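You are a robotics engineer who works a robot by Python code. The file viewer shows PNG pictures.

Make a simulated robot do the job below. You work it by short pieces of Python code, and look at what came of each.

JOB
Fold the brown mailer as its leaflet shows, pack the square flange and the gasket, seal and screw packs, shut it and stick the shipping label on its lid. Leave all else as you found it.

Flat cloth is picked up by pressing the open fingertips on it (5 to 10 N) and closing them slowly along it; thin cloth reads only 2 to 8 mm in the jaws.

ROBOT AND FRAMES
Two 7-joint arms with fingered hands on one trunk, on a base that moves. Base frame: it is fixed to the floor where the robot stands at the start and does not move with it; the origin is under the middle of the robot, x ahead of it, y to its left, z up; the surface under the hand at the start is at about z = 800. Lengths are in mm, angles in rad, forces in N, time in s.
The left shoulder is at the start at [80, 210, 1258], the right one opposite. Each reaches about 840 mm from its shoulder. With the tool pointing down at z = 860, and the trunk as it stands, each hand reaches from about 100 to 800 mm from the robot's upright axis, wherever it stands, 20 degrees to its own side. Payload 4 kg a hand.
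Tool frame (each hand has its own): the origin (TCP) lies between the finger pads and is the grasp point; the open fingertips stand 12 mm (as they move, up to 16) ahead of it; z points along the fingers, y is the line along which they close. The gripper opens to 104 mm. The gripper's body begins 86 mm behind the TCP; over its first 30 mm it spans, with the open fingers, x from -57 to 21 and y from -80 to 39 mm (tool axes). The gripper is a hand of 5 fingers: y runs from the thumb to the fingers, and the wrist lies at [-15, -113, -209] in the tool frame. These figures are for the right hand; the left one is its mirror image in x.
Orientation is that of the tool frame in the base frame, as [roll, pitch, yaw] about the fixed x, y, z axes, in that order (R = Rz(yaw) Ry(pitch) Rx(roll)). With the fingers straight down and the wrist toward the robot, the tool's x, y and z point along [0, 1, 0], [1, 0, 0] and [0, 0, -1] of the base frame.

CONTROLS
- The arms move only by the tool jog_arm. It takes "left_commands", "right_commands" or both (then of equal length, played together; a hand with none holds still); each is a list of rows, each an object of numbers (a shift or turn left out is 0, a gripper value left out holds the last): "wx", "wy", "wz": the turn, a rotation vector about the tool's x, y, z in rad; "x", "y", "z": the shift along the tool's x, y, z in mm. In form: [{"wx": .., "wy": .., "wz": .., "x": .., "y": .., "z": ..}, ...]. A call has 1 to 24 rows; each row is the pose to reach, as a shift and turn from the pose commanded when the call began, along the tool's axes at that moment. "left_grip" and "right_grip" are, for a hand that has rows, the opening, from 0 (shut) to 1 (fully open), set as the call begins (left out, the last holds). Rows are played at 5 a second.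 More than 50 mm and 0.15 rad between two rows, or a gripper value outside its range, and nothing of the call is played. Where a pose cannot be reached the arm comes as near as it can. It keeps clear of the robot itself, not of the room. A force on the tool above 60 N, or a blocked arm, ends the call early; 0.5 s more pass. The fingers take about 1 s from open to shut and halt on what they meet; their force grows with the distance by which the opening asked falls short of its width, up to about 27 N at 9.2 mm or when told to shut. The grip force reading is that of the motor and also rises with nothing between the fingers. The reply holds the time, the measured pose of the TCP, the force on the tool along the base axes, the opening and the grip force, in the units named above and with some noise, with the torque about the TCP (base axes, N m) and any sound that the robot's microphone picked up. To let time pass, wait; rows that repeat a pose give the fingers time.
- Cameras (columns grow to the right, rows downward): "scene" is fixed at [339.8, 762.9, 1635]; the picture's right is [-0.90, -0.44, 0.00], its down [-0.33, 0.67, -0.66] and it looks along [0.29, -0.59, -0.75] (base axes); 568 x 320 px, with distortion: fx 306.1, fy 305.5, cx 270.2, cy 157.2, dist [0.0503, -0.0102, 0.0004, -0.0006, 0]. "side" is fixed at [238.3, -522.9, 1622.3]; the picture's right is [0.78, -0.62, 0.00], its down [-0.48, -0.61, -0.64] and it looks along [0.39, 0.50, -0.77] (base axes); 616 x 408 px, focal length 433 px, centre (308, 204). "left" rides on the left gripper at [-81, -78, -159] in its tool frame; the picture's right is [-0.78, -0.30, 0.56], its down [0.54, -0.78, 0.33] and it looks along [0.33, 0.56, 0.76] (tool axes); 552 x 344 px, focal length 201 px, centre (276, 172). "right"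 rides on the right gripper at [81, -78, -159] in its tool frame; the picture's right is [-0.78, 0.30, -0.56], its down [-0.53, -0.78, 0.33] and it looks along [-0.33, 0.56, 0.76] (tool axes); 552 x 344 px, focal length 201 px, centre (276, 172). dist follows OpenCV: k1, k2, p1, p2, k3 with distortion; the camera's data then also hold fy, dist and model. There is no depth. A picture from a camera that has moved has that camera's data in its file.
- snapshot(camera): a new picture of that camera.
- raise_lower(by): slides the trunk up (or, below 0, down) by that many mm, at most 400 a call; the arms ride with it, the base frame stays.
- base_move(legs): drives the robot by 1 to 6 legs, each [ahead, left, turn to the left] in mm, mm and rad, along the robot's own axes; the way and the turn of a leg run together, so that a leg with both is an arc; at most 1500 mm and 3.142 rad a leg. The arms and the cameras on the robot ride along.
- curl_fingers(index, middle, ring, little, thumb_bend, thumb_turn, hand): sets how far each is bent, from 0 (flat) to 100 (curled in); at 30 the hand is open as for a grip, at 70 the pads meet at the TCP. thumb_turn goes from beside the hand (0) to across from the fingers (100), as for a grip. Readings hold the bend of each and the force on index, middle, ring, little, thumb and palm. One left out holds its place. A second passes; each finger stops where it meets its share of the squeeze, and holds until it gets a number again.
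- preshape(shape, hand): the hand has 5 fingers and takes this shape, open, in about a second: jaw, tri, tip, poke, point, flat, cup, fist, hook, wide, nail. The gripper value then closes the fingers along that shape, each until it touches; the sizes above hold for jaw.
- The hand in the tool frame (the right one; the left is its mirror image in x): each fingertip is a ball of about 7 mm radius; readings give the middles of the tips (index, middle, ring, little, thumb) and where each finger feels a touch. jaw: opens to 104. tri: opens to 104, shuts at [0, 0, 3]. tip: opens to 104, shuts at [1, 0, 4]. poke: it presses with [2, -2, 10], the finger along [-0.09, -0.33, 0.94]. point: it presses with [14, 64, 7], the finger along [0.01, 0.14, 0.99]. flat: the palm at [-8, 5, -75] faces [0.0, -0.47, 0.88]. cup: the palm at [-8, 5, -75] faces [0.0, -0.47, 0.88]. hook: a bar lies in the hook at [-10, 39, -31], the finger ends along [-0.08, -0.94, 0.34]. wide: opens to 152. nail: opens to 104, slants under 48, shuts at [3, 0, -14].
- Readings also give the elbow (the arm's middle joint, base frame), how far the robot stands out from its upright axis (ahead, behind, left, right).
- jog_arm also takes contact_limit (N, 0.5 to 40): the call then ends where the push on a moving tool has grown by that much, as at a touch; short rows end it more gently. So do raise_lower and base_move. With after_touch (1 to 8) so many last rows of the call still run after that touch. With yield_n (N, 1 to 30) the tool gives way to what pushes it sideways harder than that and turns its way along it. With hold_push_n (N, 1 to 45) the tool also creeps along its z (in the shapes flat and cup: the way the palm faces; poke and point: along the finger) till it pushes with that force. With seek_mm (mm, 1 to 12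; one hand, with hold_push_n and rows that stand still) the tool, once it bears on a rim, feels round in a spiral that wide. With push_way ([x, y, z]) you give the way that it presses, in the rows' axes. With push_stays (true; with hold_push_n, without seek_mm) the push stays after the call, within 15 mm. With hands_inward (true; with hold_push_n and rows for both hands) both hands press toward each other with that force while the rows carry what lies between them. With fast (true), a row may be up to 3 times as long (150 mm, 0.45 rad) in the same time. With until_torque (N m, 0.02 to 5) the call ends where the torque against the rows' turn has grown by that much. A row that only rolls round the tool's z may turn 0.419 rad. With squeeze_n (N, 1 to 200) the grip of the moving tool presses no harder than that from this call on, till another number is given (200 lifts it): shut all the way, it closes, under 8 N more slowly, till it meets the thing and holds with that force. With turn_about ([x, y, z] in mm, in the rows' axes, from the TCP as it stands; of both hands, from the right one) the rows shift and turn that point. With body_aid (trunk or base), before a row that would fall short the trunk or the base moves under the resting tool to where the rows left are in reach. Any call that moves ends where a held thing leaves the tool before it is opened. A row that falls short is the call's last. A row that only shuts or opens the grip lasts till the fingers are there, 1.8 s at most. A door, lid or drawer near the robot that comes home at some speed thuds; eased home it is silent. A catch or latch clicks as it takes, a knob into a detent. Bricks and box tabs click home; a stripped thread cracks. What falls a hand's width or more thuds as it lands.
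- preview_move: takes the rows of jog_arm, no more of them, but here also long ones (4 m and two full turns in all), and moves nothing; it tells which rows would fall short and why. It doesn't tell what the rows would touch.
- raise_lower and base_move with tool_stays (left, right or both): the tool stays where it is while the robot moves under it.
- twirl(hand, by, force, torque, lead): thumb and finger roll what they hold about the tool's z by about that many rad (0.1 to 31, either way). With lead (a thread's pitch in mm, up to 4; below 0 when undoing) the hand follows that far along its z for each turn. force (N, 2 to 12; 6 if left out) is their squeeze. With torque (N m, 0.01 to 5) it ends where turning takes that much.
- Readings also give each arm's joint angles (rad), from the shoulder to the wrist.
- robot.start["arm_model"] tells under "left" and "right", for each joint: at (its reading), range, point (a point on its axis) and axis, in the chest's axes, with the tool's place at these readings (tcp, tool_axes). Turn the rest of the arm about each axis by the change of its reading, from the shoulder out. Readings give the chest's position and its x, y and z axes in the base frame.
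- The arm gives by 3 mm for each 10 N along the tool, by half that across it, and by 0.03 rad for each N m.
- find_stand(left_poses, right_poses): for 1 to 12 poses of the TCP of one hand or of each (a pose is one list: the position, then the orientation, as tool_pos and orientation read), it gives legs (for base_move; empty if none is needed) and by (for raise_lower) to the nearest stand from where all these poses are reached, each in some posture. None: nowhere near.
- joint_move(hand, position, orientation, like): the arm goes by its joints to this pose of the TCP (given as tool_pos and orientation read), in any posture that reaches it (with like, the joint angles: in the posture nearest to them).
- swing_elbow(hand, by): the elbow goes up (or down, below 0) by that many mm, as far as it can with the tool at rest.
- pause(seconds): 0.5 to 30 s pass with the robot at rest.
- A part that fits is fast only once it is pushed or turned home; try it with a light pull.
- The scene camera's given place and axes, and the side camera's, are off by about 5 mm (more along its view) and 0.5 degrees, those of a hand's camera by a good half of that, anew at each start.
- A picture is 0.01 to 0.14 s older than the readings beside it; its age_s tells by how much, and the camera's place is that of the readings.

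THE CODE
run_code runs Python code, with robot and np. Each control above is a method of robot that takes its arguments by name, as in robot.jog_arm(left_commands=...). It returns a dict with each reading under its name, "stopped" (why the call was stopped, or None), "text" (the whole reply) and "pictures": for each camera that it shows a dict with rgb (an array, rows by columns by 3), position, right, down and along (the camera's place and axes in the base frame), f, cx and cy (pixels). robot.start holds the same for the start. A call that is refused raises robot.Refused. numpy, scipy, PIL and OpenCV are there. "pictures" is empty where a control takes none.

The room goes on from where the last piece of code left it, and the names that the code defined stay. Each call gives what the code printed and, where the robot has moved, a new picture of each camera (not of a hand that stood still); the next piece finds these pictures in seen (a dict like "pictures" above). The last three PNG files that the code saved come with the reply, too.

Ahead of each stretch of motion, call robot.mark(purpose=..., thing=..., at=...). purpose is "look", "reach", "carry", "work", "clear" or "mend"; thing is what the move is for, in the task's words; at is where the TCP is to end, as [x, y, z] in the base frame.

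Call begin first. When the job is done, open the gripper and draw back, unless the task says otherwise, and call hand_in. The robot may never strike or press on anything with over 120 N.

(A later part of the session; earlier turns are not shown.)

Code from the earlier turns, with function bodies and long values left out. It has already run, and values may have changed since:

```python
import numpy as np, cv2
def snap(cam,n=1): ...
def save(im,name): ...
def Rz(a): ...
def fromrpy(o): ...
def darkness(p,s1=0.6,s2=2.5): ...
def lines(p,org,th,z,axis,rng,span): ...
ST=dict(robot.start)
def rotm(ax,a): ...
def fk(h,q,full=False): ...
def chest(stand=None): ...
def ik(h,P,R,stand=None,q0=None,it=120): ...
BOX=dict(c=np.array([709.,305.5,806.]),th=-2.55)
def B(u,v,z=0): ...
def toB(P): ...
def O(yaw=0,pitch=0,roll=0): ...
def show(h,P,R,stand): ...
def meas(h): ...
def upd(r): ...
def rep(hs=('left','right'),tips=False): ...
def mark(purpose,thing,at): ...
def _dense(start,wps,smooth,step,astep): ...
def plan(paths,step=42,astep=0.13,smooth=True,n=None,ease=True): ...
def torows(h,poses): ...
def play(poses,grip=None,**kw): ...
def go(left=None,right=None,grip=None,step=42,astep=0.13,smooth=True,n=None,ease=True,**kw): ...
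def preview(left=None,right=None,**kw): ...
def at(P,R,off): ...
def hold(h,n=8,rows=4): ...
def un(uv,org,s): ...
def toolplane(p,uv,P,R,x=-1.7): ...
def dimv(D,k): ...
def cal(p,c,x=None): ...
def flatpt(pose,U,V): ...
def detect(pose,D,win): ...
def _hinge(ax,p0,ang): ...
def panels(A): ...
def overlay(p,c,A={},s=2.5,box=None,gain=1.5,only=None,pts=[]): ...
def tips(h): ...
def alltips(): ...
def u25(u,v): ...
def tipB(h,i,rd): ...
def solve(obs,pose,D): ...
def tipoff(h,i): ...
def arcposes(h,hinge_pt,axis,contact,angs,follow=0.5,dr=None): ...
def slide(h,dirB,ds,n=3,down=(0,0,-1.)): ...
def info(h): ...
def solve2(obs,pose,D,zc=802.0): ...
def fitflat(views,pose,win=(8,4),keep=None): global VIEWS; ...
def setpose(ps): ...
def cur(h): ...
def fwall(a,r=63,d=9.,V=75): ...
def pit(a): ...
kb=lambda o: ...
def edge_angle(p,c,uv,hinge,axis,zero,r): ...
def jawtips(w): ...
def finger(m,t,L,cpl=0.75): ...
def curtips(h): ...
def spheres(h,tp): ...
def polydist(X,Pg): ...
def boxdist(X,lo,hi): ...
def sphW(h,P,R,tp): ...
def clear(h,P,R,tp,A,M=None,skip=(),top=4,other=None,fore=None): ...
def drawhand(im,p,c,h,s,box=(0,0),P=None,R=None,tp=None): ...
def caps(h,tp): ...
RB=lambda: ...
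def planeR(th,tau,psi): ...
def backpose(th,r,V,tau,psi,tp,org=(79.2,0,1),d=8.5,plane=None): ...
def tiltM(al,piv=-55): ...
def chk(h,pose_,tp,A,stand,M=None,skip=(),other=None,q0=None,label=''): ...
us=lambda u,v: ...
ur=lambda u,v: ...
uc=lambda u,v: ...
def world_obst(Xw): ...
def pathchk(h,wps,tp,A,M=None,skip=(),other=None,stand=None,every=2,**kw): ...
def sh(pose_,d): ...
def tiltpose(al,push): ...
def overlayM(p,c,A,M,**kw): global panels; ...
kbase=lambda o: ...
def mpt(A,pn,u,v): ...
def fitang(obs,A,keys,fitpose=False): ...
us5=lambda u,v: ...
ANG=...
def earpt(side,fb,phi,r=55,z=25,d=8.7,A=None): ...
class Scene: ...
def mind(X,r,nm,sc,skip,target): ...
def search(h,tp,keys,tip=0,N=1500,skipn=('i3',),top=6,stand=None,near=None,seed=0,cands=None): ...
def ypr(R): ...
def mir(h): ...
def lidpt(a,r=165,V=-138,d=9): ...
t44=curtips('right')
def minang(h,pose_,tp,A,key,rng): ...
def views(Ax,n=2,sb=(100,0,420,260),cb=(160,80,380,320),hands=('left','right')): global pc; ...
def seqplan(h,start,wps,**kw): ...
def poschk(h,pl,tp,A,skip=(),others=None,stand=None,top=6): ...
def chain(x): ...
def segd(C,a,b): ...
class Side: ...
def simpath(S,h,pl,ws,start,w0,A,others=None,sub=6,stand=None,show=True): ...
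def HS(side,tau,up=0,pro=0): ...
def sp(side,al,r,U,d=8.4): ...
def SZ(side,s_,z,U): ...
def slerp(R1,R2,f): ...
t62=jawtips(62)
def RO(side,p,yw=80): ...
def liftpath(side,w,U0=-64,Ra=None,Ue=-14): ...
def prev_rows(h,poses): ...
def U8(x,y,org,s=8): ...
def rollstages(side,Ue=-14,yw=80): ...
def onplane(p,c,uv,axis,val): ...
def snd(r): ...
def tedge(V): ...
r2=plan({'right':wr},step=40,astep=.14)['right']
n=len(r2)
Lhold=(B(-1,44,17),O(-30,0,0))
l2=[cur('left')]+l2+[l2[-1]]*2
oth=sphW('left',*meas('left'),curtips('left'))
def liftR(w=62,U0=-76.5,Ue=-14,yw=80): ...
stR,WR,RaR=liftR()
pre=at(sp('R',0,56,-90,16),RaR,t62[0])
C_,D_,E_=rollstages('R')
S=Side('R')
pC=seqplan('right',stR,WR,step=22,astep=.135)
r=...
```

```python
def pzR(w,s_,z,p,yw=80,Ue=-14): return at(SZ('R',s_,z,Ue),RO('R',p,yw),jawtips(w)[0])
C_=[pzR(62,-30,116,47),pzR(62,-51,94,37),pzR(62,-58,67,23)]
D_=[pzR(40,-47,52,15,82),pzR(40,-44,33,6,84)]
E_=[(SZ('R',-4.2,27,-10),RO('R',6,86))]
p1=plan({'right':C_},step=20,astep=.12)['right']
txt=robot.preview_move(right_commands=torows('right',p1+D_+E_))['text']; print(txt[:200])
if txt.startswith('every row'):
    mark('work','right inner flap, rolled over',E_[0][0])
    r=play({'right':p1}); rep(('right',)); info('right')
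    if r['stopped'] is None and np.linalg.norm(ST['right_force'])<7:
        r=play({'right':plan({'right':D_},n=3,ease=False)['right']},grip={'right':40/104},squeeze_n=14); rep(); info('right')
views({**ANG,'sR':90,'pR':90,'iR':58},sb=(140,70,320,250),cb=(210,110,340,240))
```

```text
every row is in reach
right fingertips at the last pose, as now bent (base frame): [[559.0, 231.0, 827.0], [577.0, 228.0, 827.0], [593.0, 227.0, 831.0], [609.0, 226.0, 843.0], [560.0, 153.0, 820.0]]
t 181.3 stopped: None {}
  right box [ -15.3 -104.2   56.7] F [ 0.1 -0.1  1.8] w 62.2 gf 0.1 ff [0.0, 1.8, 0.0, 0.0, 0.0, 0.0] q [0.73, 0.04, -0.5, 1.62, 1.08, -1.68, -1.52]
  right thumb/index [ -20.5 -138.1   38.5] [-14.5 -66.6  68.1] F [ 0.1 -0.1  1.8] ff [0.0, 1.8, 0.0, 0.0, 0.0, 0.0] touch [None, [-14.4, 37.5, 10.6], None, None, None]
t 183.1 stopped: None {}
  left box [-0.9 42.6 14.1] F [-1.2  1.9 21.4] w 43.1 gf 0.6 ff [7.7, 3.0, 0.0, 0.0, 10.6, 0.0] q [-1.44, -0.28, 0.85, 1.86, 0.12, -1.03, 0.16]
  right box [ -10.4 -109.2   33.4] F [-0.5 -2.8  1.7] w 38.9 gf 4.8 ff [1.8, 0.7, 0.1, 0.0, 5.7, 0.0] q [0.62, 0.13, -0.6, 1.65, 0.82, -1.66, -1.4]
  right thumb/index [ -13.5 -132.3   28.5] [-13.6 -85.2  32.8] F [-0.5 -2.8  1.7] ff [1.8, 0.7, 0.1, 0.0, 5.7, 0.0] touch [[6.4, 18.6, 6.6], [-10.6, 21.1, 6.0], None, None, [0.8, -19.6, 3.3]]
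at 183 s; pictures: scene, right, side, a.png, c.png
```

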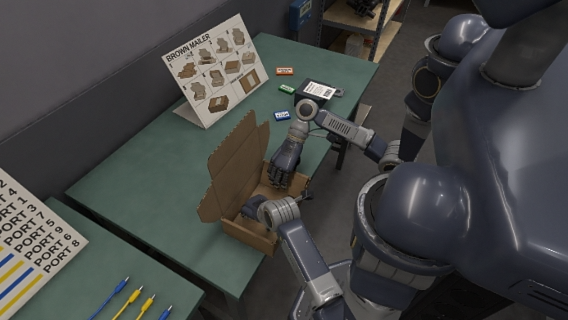

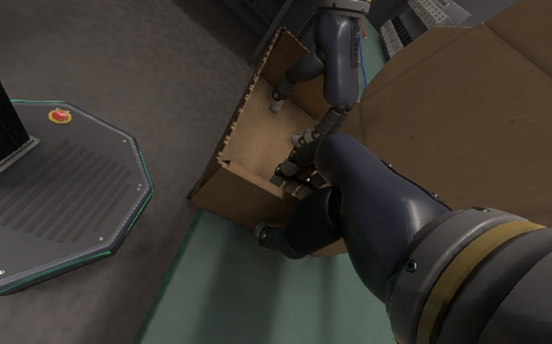

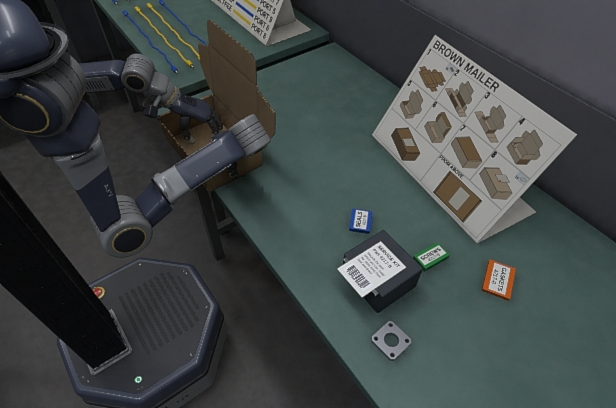

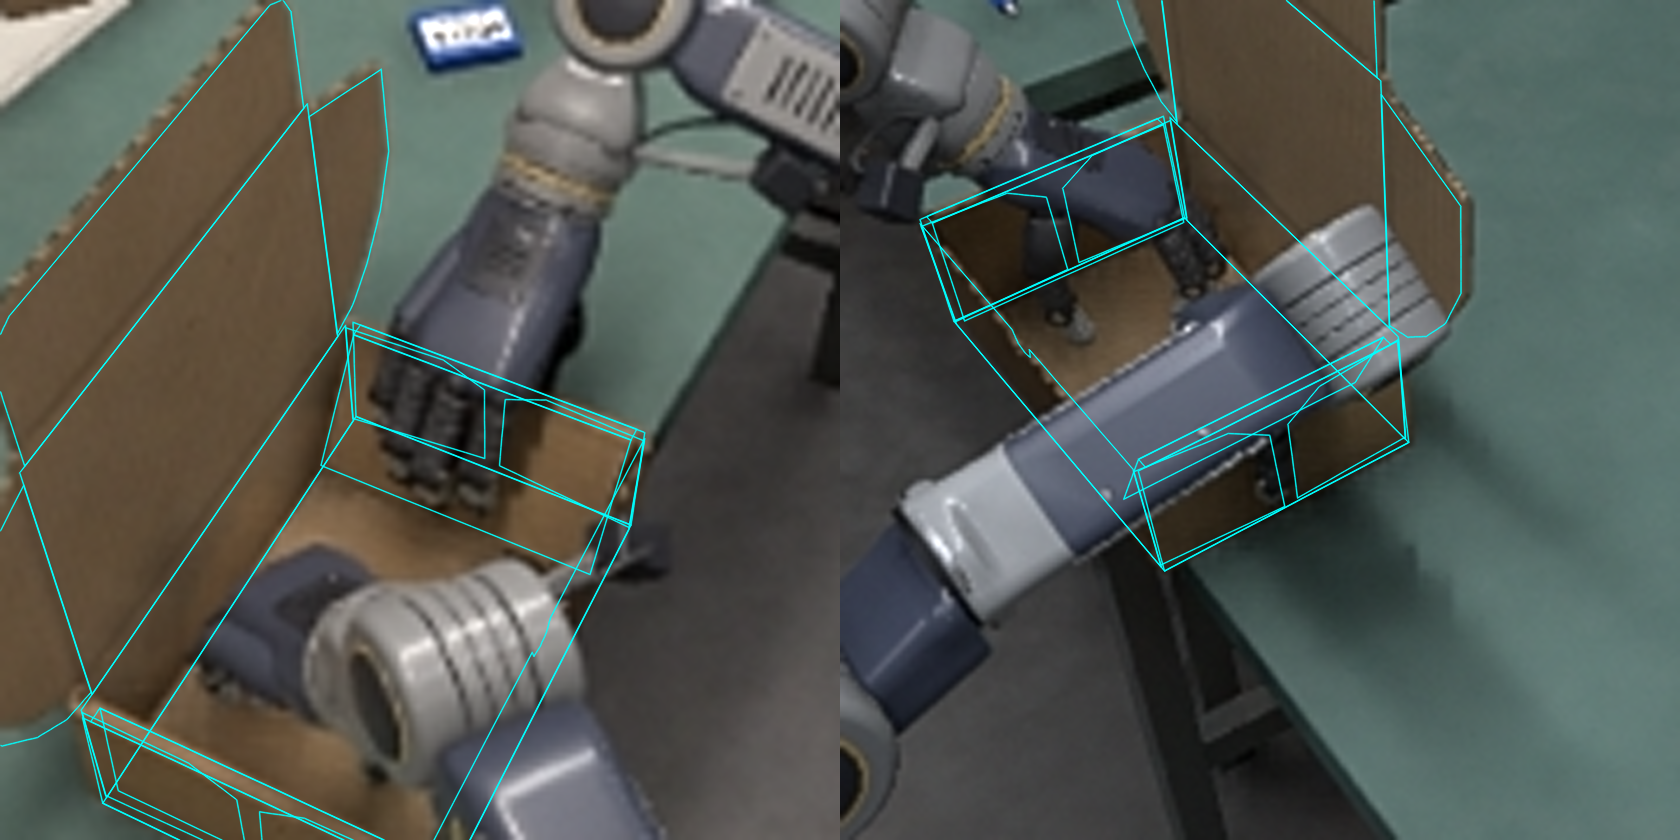

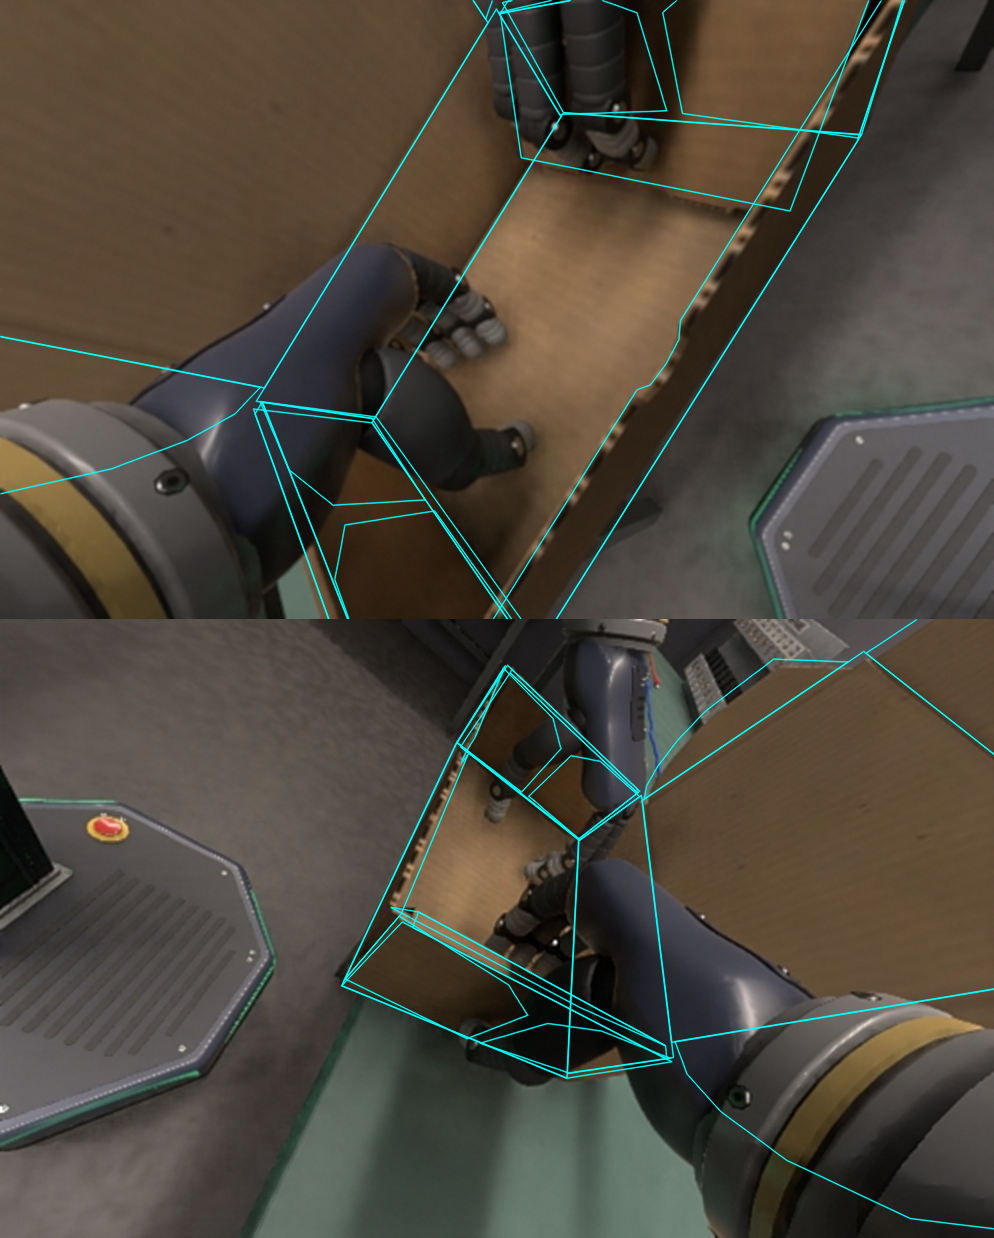

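```python
Re=RO('R',6,86)
pp=[(SZ('R',-11,30,-10),RO('R',6,85)),(SZ('R',-6,28.5,-10),Re)]+[(SZ('R',-4.5,28.5+1.0*k,-10),Re) for k in range(1,7)]
r=play({'right':pp},grip={'right':0},squeeze_n=200); rep(); info('right'); snd(r)
p_=snap('left',1); save(overlay(p_,'left',None,s=5,box=(250,0,500,170),gain=2.0),'a.png')
```

```text
t 185.3 stopped: None {}
  left box [-0.5 42.5 14.2] F [-0.3  2.9 22.4] w 43.0 gf 0.1 ff [8.8, 2.9, 0.1, 0.1, 10.1, 0.0] q [-1.44, -0.28, 0.85, 1.87, 0.12, -1.03, 0.16]
  right box [ -10.2 -121.5   33.6] F [-0.4 -1.3 -4.4] w 17.1 gf 27.1 ff [10.7, 5.1, 0.4, 0.0, 17.9, 0.0] q [0.63, 0.15, -0.59, 1.62, 0.84, -1.7, -1.45]
  right thumb/index [ -11.5 -133.2   30. ] [ -14.9 -105.8   32.1] F [-0.4 -1.3 -4.4] ff [10.7, 5.1, 0.4, 0.0, 17.9, 0.0] touch [[4.3, 10.6, 4.8], [-11.4, 12.1, 4.0], [-27.9, 12.2, -0.4], None, [1.4, -6.7, 1.9]]
sound: []
at 185 s; pictures: scene, right, side, a.png
```

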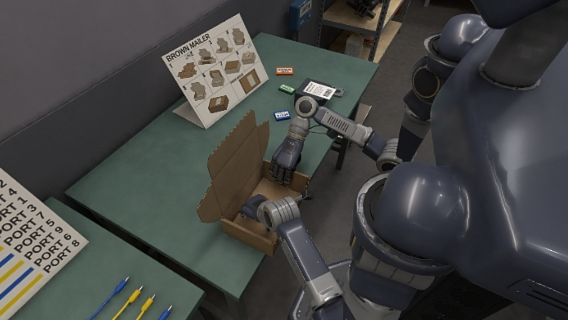

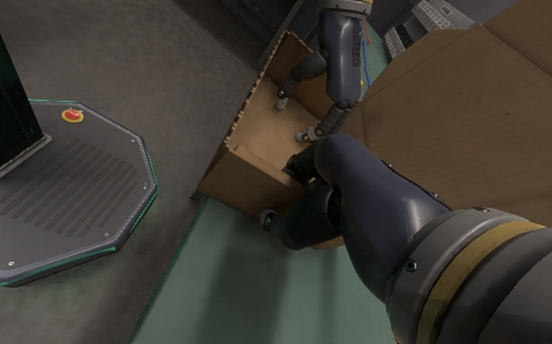

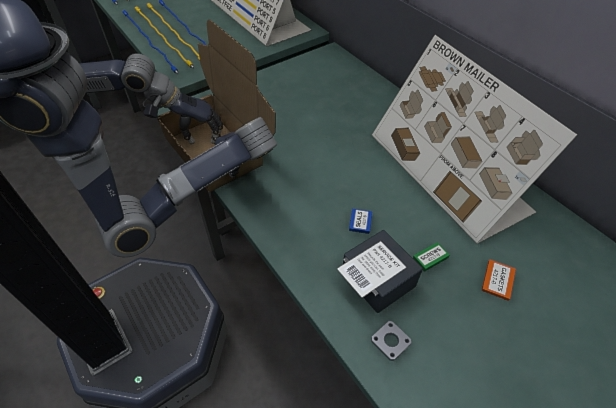

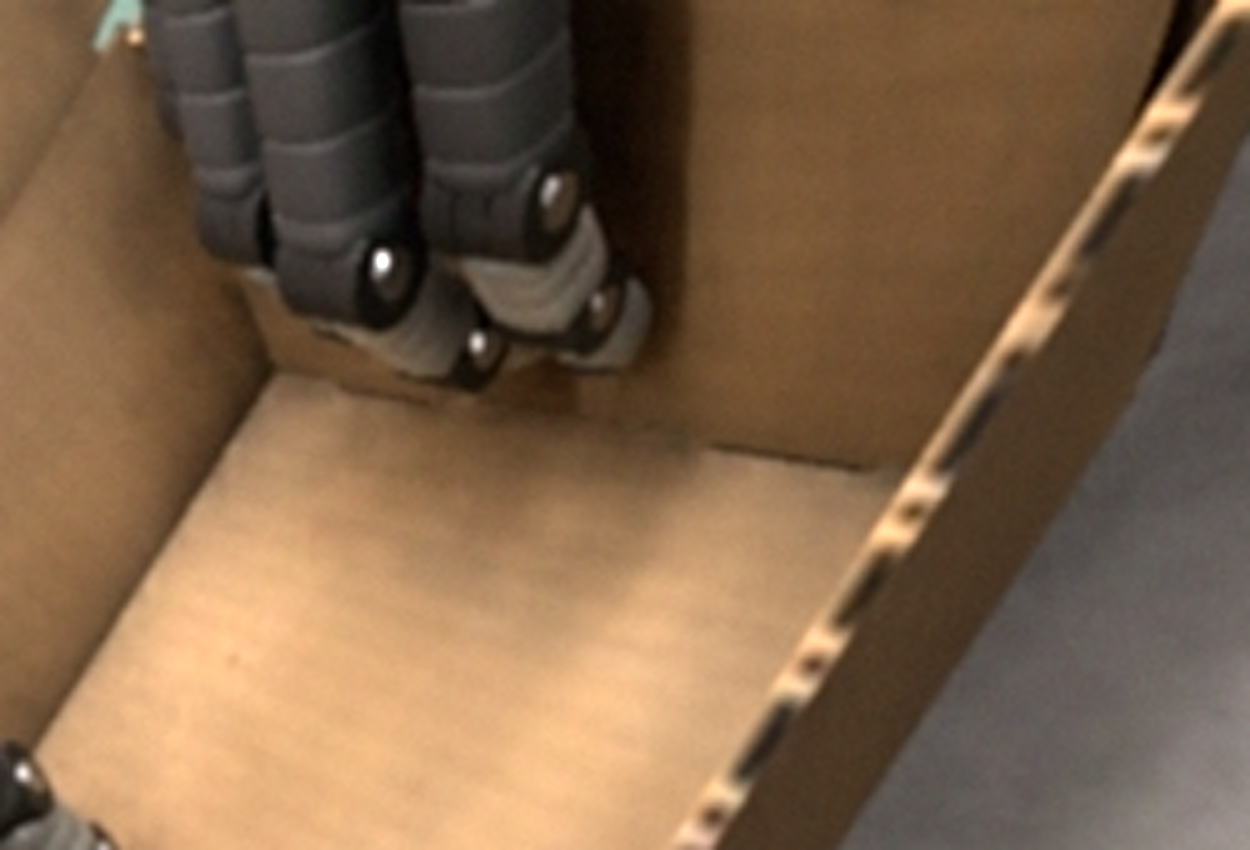

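```python
r=upd(robot.jog_arm(right_commands=[{}]*6,right_grip=0)); rep(('right',)); snd(r)
if ST['right_grip_width']<10.5 and 'heard' not in r:
    r=upd(robot.jog_arm(right_commands=[dict(z=1.5),dict(z=3),dict(z=3)],right_grip=0)); rep(('right',)); snd(r)
info('right')
p_=snap('left',1); save(overlay(p_,'left',None,s=5,box=(250,0,500,170),gain=2.0),'a.png')
```

```text
t 187.4 stopped: None {}
  right box [  -9.9 -123.1   32.2] F [-0.2 -4.8 -3.9] w 10.0 gf 27.1 ff [10.0, 4.5, 1.5, 0.4, 20.9, 0.0] q [0.63, 0.15, -0.59, 1.62, 0.84, -1.7, -1.45]
sound: []
t 188.1 stopped: None {}
  right box [  -9.  -123.3   32.8] F [-0.8 -5.7  0.2] w 10.1 gf 27.2 ff [9.3, 4.3, 1.7, 0.6, 22.0, 0.0] q [0.63, 0.15, -0.59, 1.62, 0.84, -1.7, -1.45]
sound: []
  right thumb/index [ -10.5 -132.3   31.5] [ -14.7 -113.9   30.7] F [-0.8 -5.7  0.2] ff [9.3, 4.3, 1.7, 0.6, 22.0, 0.0] touch [[6.9, 4.8, 1.6], [-10.9, 6.1, 2.0], [-26.8, 6.5, -0.5], [-41.4, 9.1, -13.6], [0.9, -4.1, 2.1]]
at 188 s; pictures: scene, right, side, a.png
```

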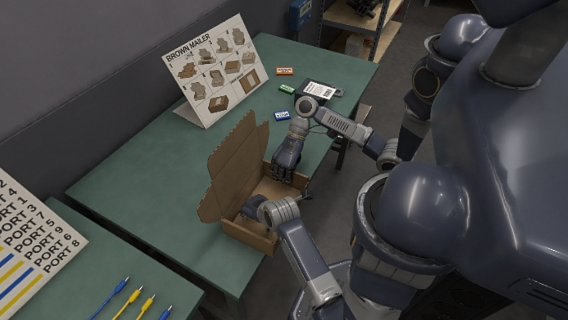

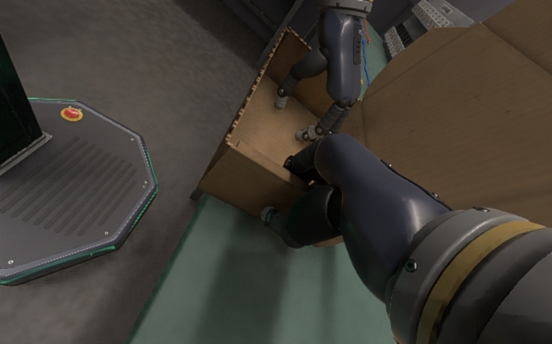

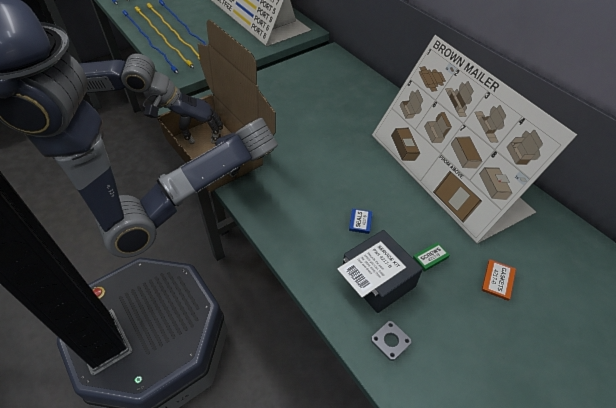

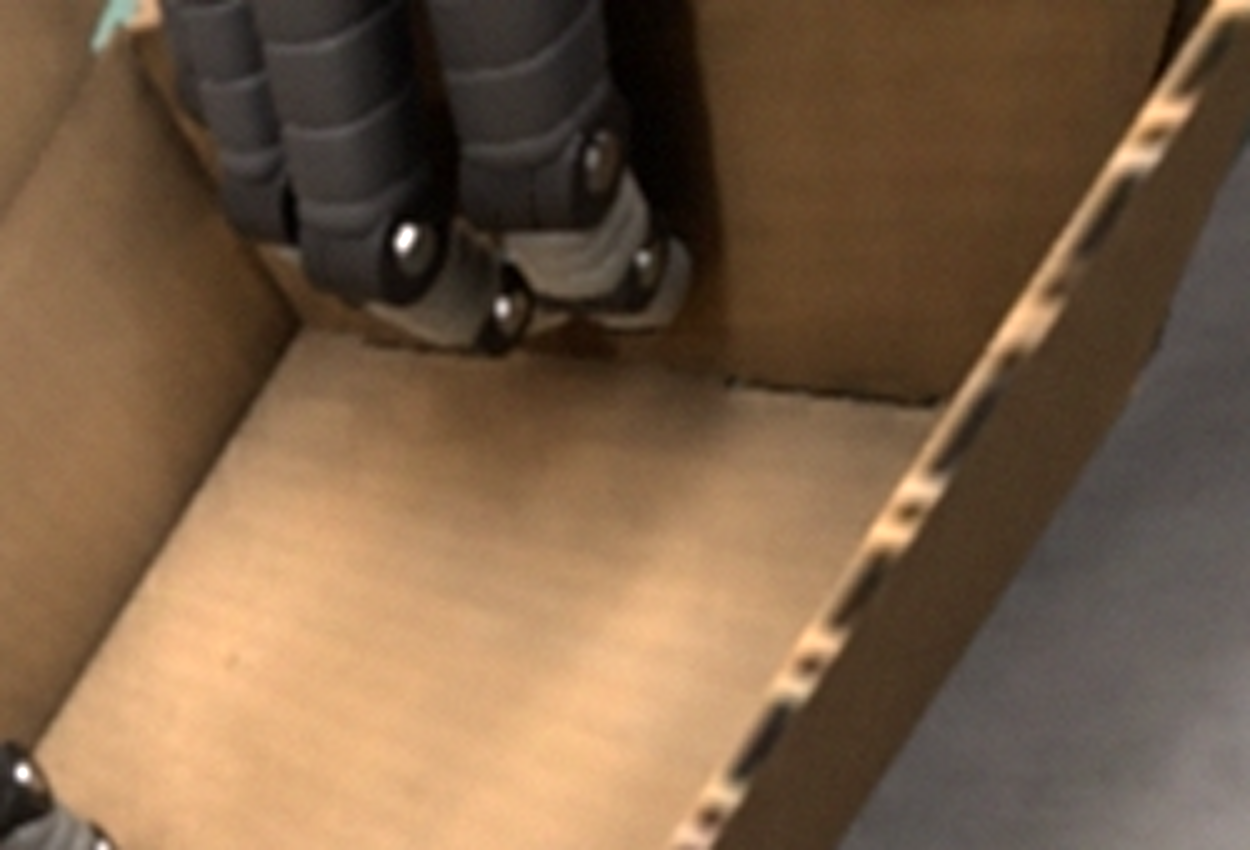

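```python
r=upd(robot.jog_arm(right_commands=[dict(z=2,y=-1.2),dict(z=4,y=-1.5),dict(z=5,y=-1.5),dict(z=5,y=-1.5)],right_grip=0)); rep(); snd(r); info('right')
p_=snap('left',1); save(overlay(p_,'left',None,s=5,box=(250,0,500,170),gain=2.0),'a.png')
```

```text
t 189.0 stopped: None {}
  left box [-1.2 43.7 14.1] F [ 1.   1.8 21.5] w 43.1 gf 0.2 ff [7.0, 3.2, 0.1, 0.0, 10.8, 0.0] q [-1.44, -0.27, 0.85, 1.86, 0.11, -1.03, 0.16]
  right box [  -9.4 -123.1   31.9] F [-2.4 -4.6  7.4] w 9.9 gf 27.3 ff [10.7, 4.7, 2.9, 0.8, 23.4, 0.1] q [0.64, 0.15, -0.58, 1.61, 0.84, -1.7, -1.46]
sound: []
  right thumb/index [ -10.9 -132.1   30.5] [ -15.1 -113.7   29.8] F [-2.4 -4.6  7.4] ff [10.7, 4.7, 2.9, 0.8, 23.4, 0.1] touch [[7.5, 4.9, 2.3], [-10.9, 6.2, 1.9], [-27.2, 7.5, -1.1], [-41.9, 8.5, -13.2], [1.0, -3.3, 2.1]]
at 189 s; pictures: scene, side, a.png
```

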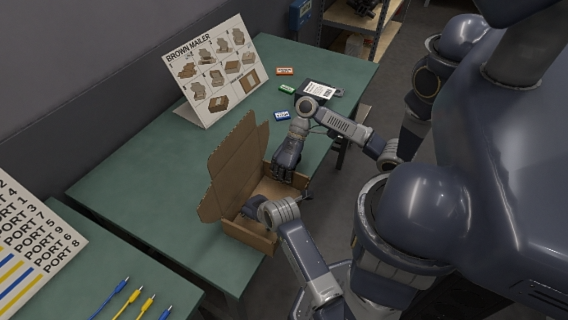

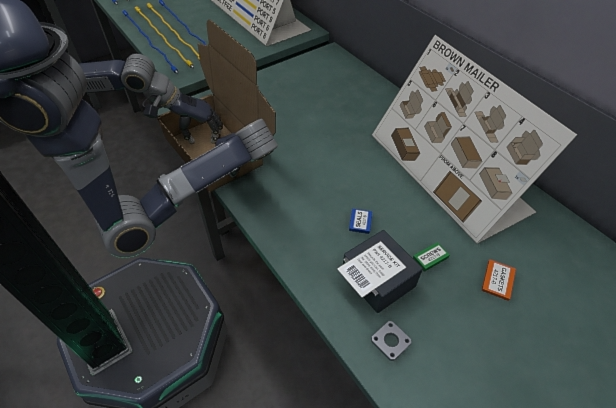

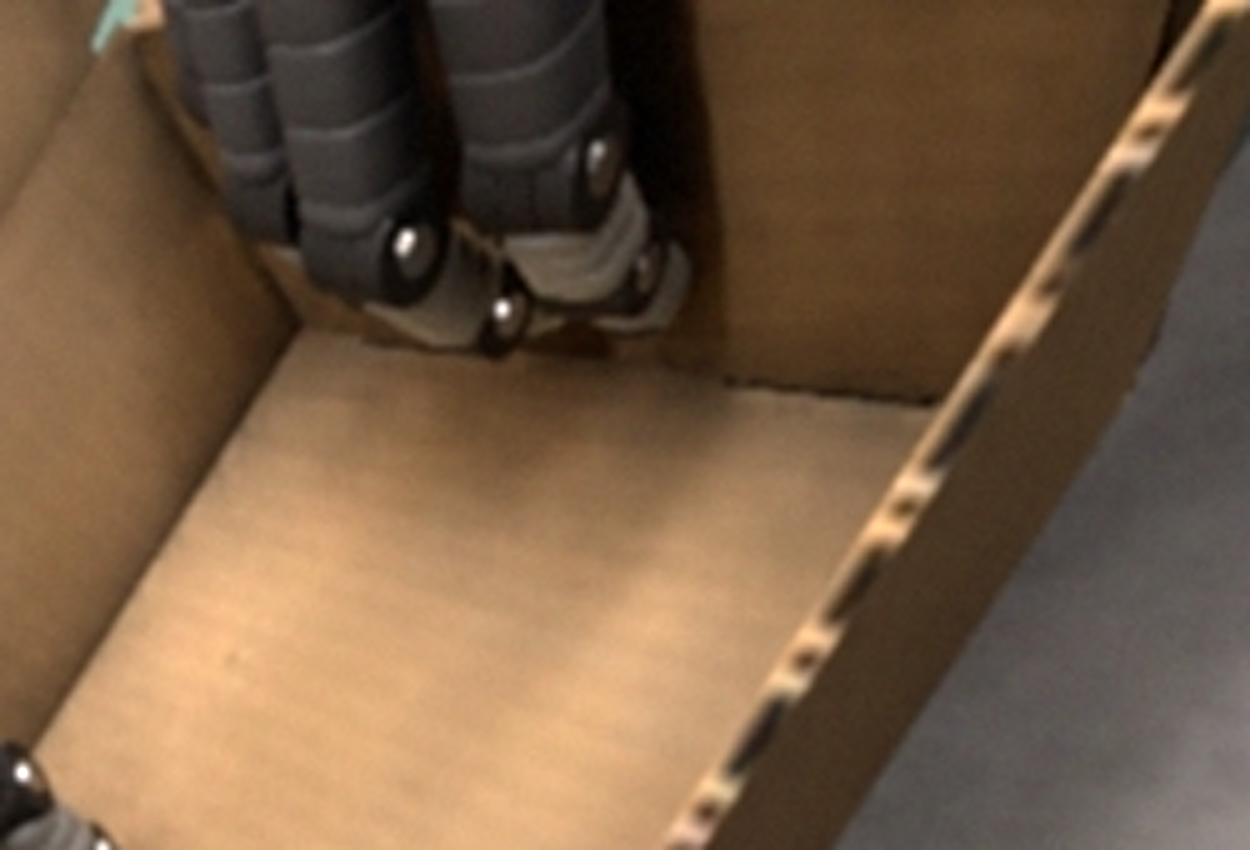

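```python
r=upd(robot.jog_arm(right_commands=[dict(y=-1.5),dict(y=-2),dict(y=-2),dict(y=-2),dict(y=-2)],right_grip=0,squeeze_n=7)); rep(); snd(r); info('right')
p_=snap('left',1); save(overlay(p_,'left',None,s=5,box=(250,0,500,170),gain=2.0),'a.png')
```

```text
t 190.4 stopped: None {'heard': 'click, click'}
  left box [-1.2 43.7 14.1] F [ 0.7  1.7 20.9] w 43.3 gf 0.0 ff [7.1, 3.5, 0.0, 0.0, 10.6, 0.0] q [-1.44, -0.28, 0.85, 1.86, 0.11, -1.03, 0.16]
  right box [ -10.4 -124.2   30. ] F [-0.5 -0.8  3.2] w 12.1 gf 7.4 ff [1.4, 0.6, 0.3, 0.7, 4.1, 0.1] q [0.64, 0.15, -0.58, 1.61, 0.84, -1.7, -1.47]
sound: ['heard: click, click']
  right thumb/index [ -10.7 -134.6   27.1] [ -15.8 -112.    28.2] F [-0.9 -1.3  5.1] ff [1.4, 0.6, 0.3, 0.7, 4.1, 0.1] touch [[5.7, 4.8, 3.1], [-10.5, 5.7, 3.8], [-28.3, 8.3, -1.9], [-42.6, 10.2, -12.9], [1.5, -4.4, 2.6]]
at 190 s; pictures: scene, side, a.png
```

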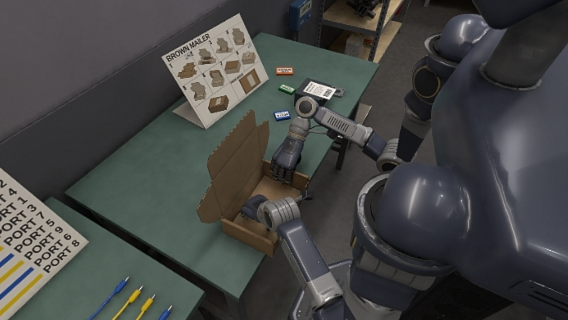

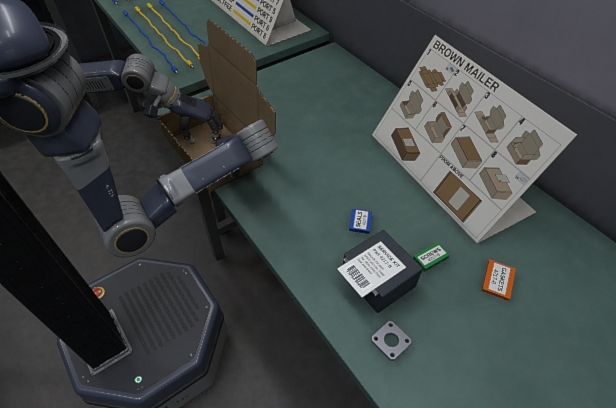

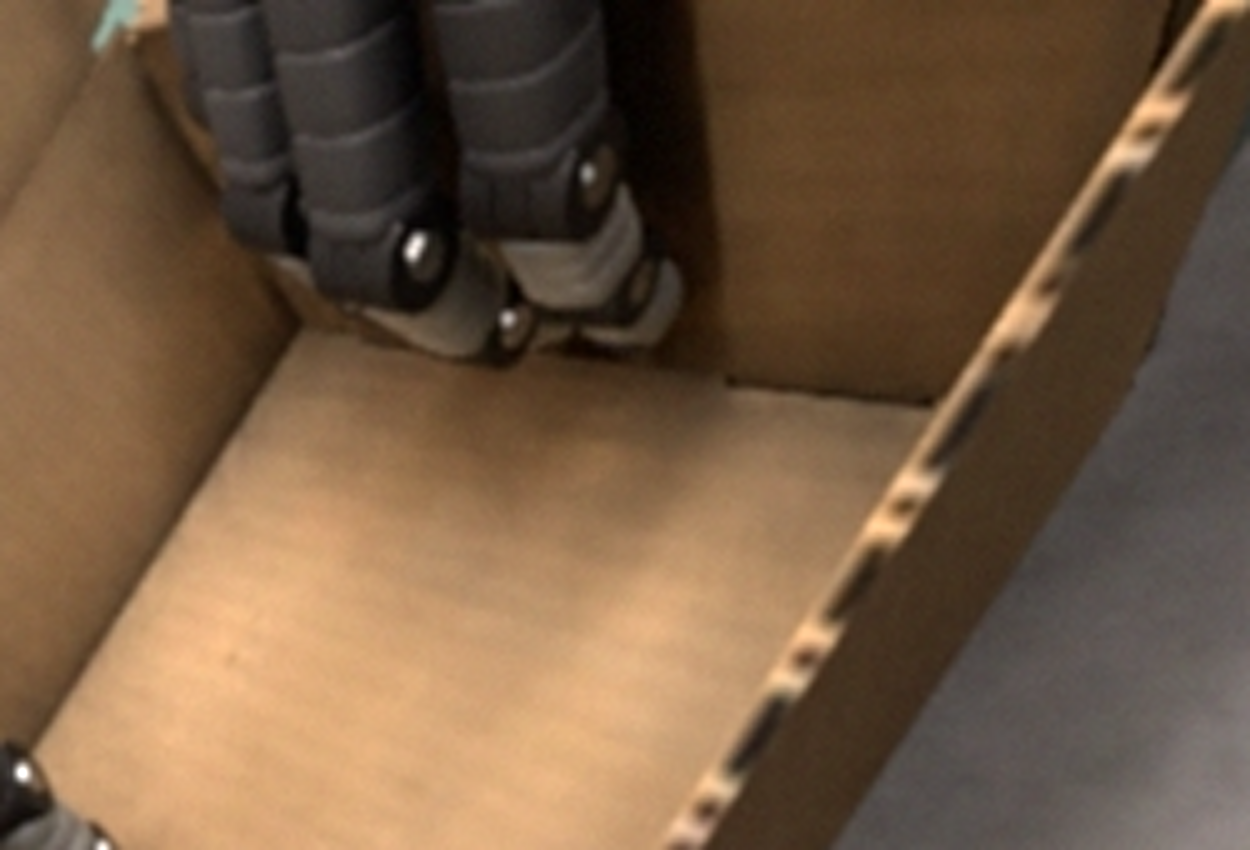

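```python
ANG.update(sR=90,pR=90,iR=90,ebR=90,efR=90,b=87,lid=-2,f=88)
BOX0=dict(BOX); 
def Ow(yaw=0,pitch=0,roll=0): return O(yaw-BOX['th'],pitch,roll)
BOX.update(c=np.array([616,130,800.]),th=-3.0)
def stand_test(st):
    out=[]
    for nm_,P,R in [('flange88',[577,-369,812],Ow(88)),('flange-2',[577,-369,812],Ow(-2)),('gask',[855,-417,812],Ow(27.5)),('seal',[730,-118,812],Ow(41)),('screw',[783,-295,812],Ow(-4)),('pl1',B(22,40,15),O(90)),('pl2',B(22,-46,15),O(90)),('pl3',B(-32,40,15),O(90)),('pl4',B(-28,-44,15),O(90)),('lab',[578,-250,872],Ow(-4,70))]:
        s=ik('right',np.array(P,float),R,st); out.append((nm_,round(s['err']),round(float(s['margin']),2),round(float(s['q'][3]),2)))
    print(st,out)
BOX.update(BOX0)
```

```text
at 190 s; pictures: none, as the robot has not moved
```

```python
BOX.update(c=np.array([616,130,800.]),th=-3.0)
for st in [(240,30,-3,1256),(250,0,-3,1256),(250,-20,-3,1256),(240,-20,-12,1256),(250,20,-3,1200)]: stand_test(st)
for nm_,P,w in [('flange',B(22,40,15),66),('gasket',B(22,-46,15),86),('seal',B(-32,40,15),70),('screw',B(-28,-44,15),78)]:
    chk('right',(P,O(90)),jawtips(w),ANG,(250,0,-3,1256),label=nm_)
BOX.update(BOX0)
```

```text
(240, 30, -3, 1256) [('flange88', 0, 0.39, 1.21), ('flange-2', 0, 0.71, 1.8), ('gask', 0, 0.21, 0.25), ('seal', 0, 0.82, 1.47), ('screw', 0, 0.97, 1.34), ('pl1', 0, 0.95, 1.18), ('pl2', 0, 0.78, 1.39), ('pl3', 0, 0.93, 1.36), ('pl4', 0, 0.74, 1.55), ('lab', 0, 0.56, 1.44)]
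(250, 0, -3, 1256) [('flange88', 0, 0.32, 1.33), ('flange-2', 0, 0.69, 1.88), ('gask', 0, 0.5, 0.53), ('seal', 0, 0.85, 1.51), ('screw', 0, 0.96, 1.41), ('pl1', 0, 0.99, 1.13), ('pl2', 0, 0.83, 1.37), ('pl3', 0, 0.98, 1.31), ('pl4', 0, 0.81, 1.52), ('lab', 0, 0.52, 1.46)]
(250, -20, -3, 1256) [('flange88', 0, 0.31, 1.39), ('flange-2', 0, 0.65, 1.92), ('gask', 0, 0.59, 0.62), ('seal', 0, 0.87, 1.51), ('screw', 0, 0.96, 1.43), ('pl1', 0, 1.03, 1.07), ('pl2', 0, 0.87, 1.32), ('pl3', 0, 1.01, 1.25), ('pl4', 0, 0.85, 1.48), ('lab', 0, 0.47, 1.46)]
(240, -20, -12, 1256) [('flange88', 0, 0.5, 1.27), ('flange-2', 0, 0.72, 1.84), ('gask', 0, 0.19, 0.23), ('seal', 0, 0.94, 1.33), ('screw', 0, 1.0, 1.25), ('pl1', 0, 0.81, 0.84), ('pl2', 0, 0.93, 1.13), ('pl3', 0, 1.03, 1.07), ('pl4', 0, 0.91, 1.32), ('lab', 0, 0.48, 1.44)]
(250, 20, -3, 1200) [('flange88', 0, 0.32, 1.4), ('flange-2', 0, 0.53, 1.98), ('gask', 0, 0.6, 0.64), ('seal', 0, 0.67, 1.64), ('screw', 0, 0.79, 1.52), ('pl1', 0, 0.84, 1.32), ('pl2', 0, 0.7, 1.53), ('pl3', 0, 0.82, 1.49), ('pl4', 0, 0.65, 1.69), ('lab', 0, 0.47, 1.69)]
flange right [22. 40. 15.] err 0/0 mg 0.99 [-0.2, 0.6, -0.9, 1.1, 0.9, -1.0, -0.6] elb [ 491. -201. 1010.] [(1, 'base', 'm3'), (4, 'lid', 'palm'), (4, 'table', 'm3'), (7, 'b', 'l1')]
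gasket right [ 22. -46.  15.] err 0/0 mg 0.83 [0.1, 0.5, -0.9, 1.4, 0.8, -1.2, -0.8] elb [ 439. -247.  982.] [(1, 'base', 'm3'), (4, 'lid', 'palm'), (4, 'table', 'm3'), (7, 'b', 'l1')]
seal right [-32.  40.  15.] err 0/0 mg 0.98 [-0.2, 0.5, -1.0, 1.3, 0.7, -1.0, -0.5] elb [ 466. -212.  994.] [(1, 'base', 'm3'), (4, 'table', 'm3'), (18, 'iL', 'm1'), (22, 'efL', 'm1')]
screw right [-28. -44.  15.] err 0/0 mg 0.81 [0.1, 0.3, -1.0, 1.5, 0.7, -1.2, -0.7] elb [ 398. -247.  968.] [(1, 'base', 'm3'), (4, 'table', 'm3'), (12, 'iR', 't2'), (17, 'efR', 't2')]
at 190 s; pictures: none, as the robot has not moved
```

```python
Pr,Rr=cur('right'); loc=toB(Pr); Rloc=RB().T@Rr
def boxpose(c,th): return (np.array(c,float)+Rz(th)@(loc+[0,0,1.0]),Rz(th)@Rloc)
c0=BOX['c'].copy(); c1=np.array([616,130,800.]); th0=BOX['th']; th1=-3.0
fr=[0,0,0,0,0.02,0.08,0.19,0.33,0.48,0.63,0.77,0.89,0.97,1.0]
rr_=[boxpose(c0+(c1-c0)*f,th0+(th1-th0)*f) for f in fr]
ll=plan({'left':[(B(-3,44,60),O(-30,0,0)),(B(-8,60,112),O(-33,0,0)),(B(-22,180,150),O(-42,0,0)),(B(-35,320,165),O(-50,0,0))]},n=len(fr))['left']
print([np.round(toB(p[0])).tolist() for p in ll])
mark('carry','mailer, back onto the table',rr_[-1][0])
r=play({'left':ll,'right':rr_},squeeze_n=15); rep(); info('right')
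BOX.update(c=c1,th=th1)
views(ANG,sb=(150,20,400,270),cb=(180,60,380,280))
```

```text
[[-1.0, 43.0, 16.0], [-2.0, 44.0, 46.0], [-4.0, 46.0, 76.0], [-7.0, 55.0, 104.0], [-11.0, 76.0, 124.0], [-14.0, 104.0, 134.0], [-17.0, 133.0, 141.0], [-20.0, 162.0, 147.0], [-23.0, 191.0, 152.0], [-26.0, 221.0, 156.0], [-29.0, 250.0, 160.0], [-32.0, 280.0, 163.0], [-34.0, 310.0, 165.0], [-35.0, 320.0, 165.0]]
t 194.8 stopped: None {}
  left box [-32.6 321.6 170.4] F [ 0.7  0.2 -0.1] w 43.5 gf 0.0 ff [0.0, 0.1, 0.0, 0.1, 0.0, 0.0] q [1.4, 0.42, -0.68, 1.96, 1.04, -2.01, -1.0]
  right box [  29.1 -302.6   29. ] F [-1.   1.2  3.8] w 6.9 gf 15.0 ff [8.3, 3.7, 0.6, 0.6, 11.5, 0.0] q [0.88, 0.48, -0.49, 1.22, 0.96, -1.86, -1.76]
  right thumb/index [  27.6 -309.5   25.4] [  24.9 -290.8   25.8] F [-1.   1.2  3.8] ff [8.3, 3.7, 0.6, 0.6, 11.5, 0.0] touch [[6.6, 5.7, 3.0], [-11.6, 5.5, 3.0], [-27.3, 5.9, -1.5], [-41.3, 7.3, -12.9], [2.0, -3.3, 3.0]]
at 195 s; pictures: scene, right, left, side, a.png, c.png
```

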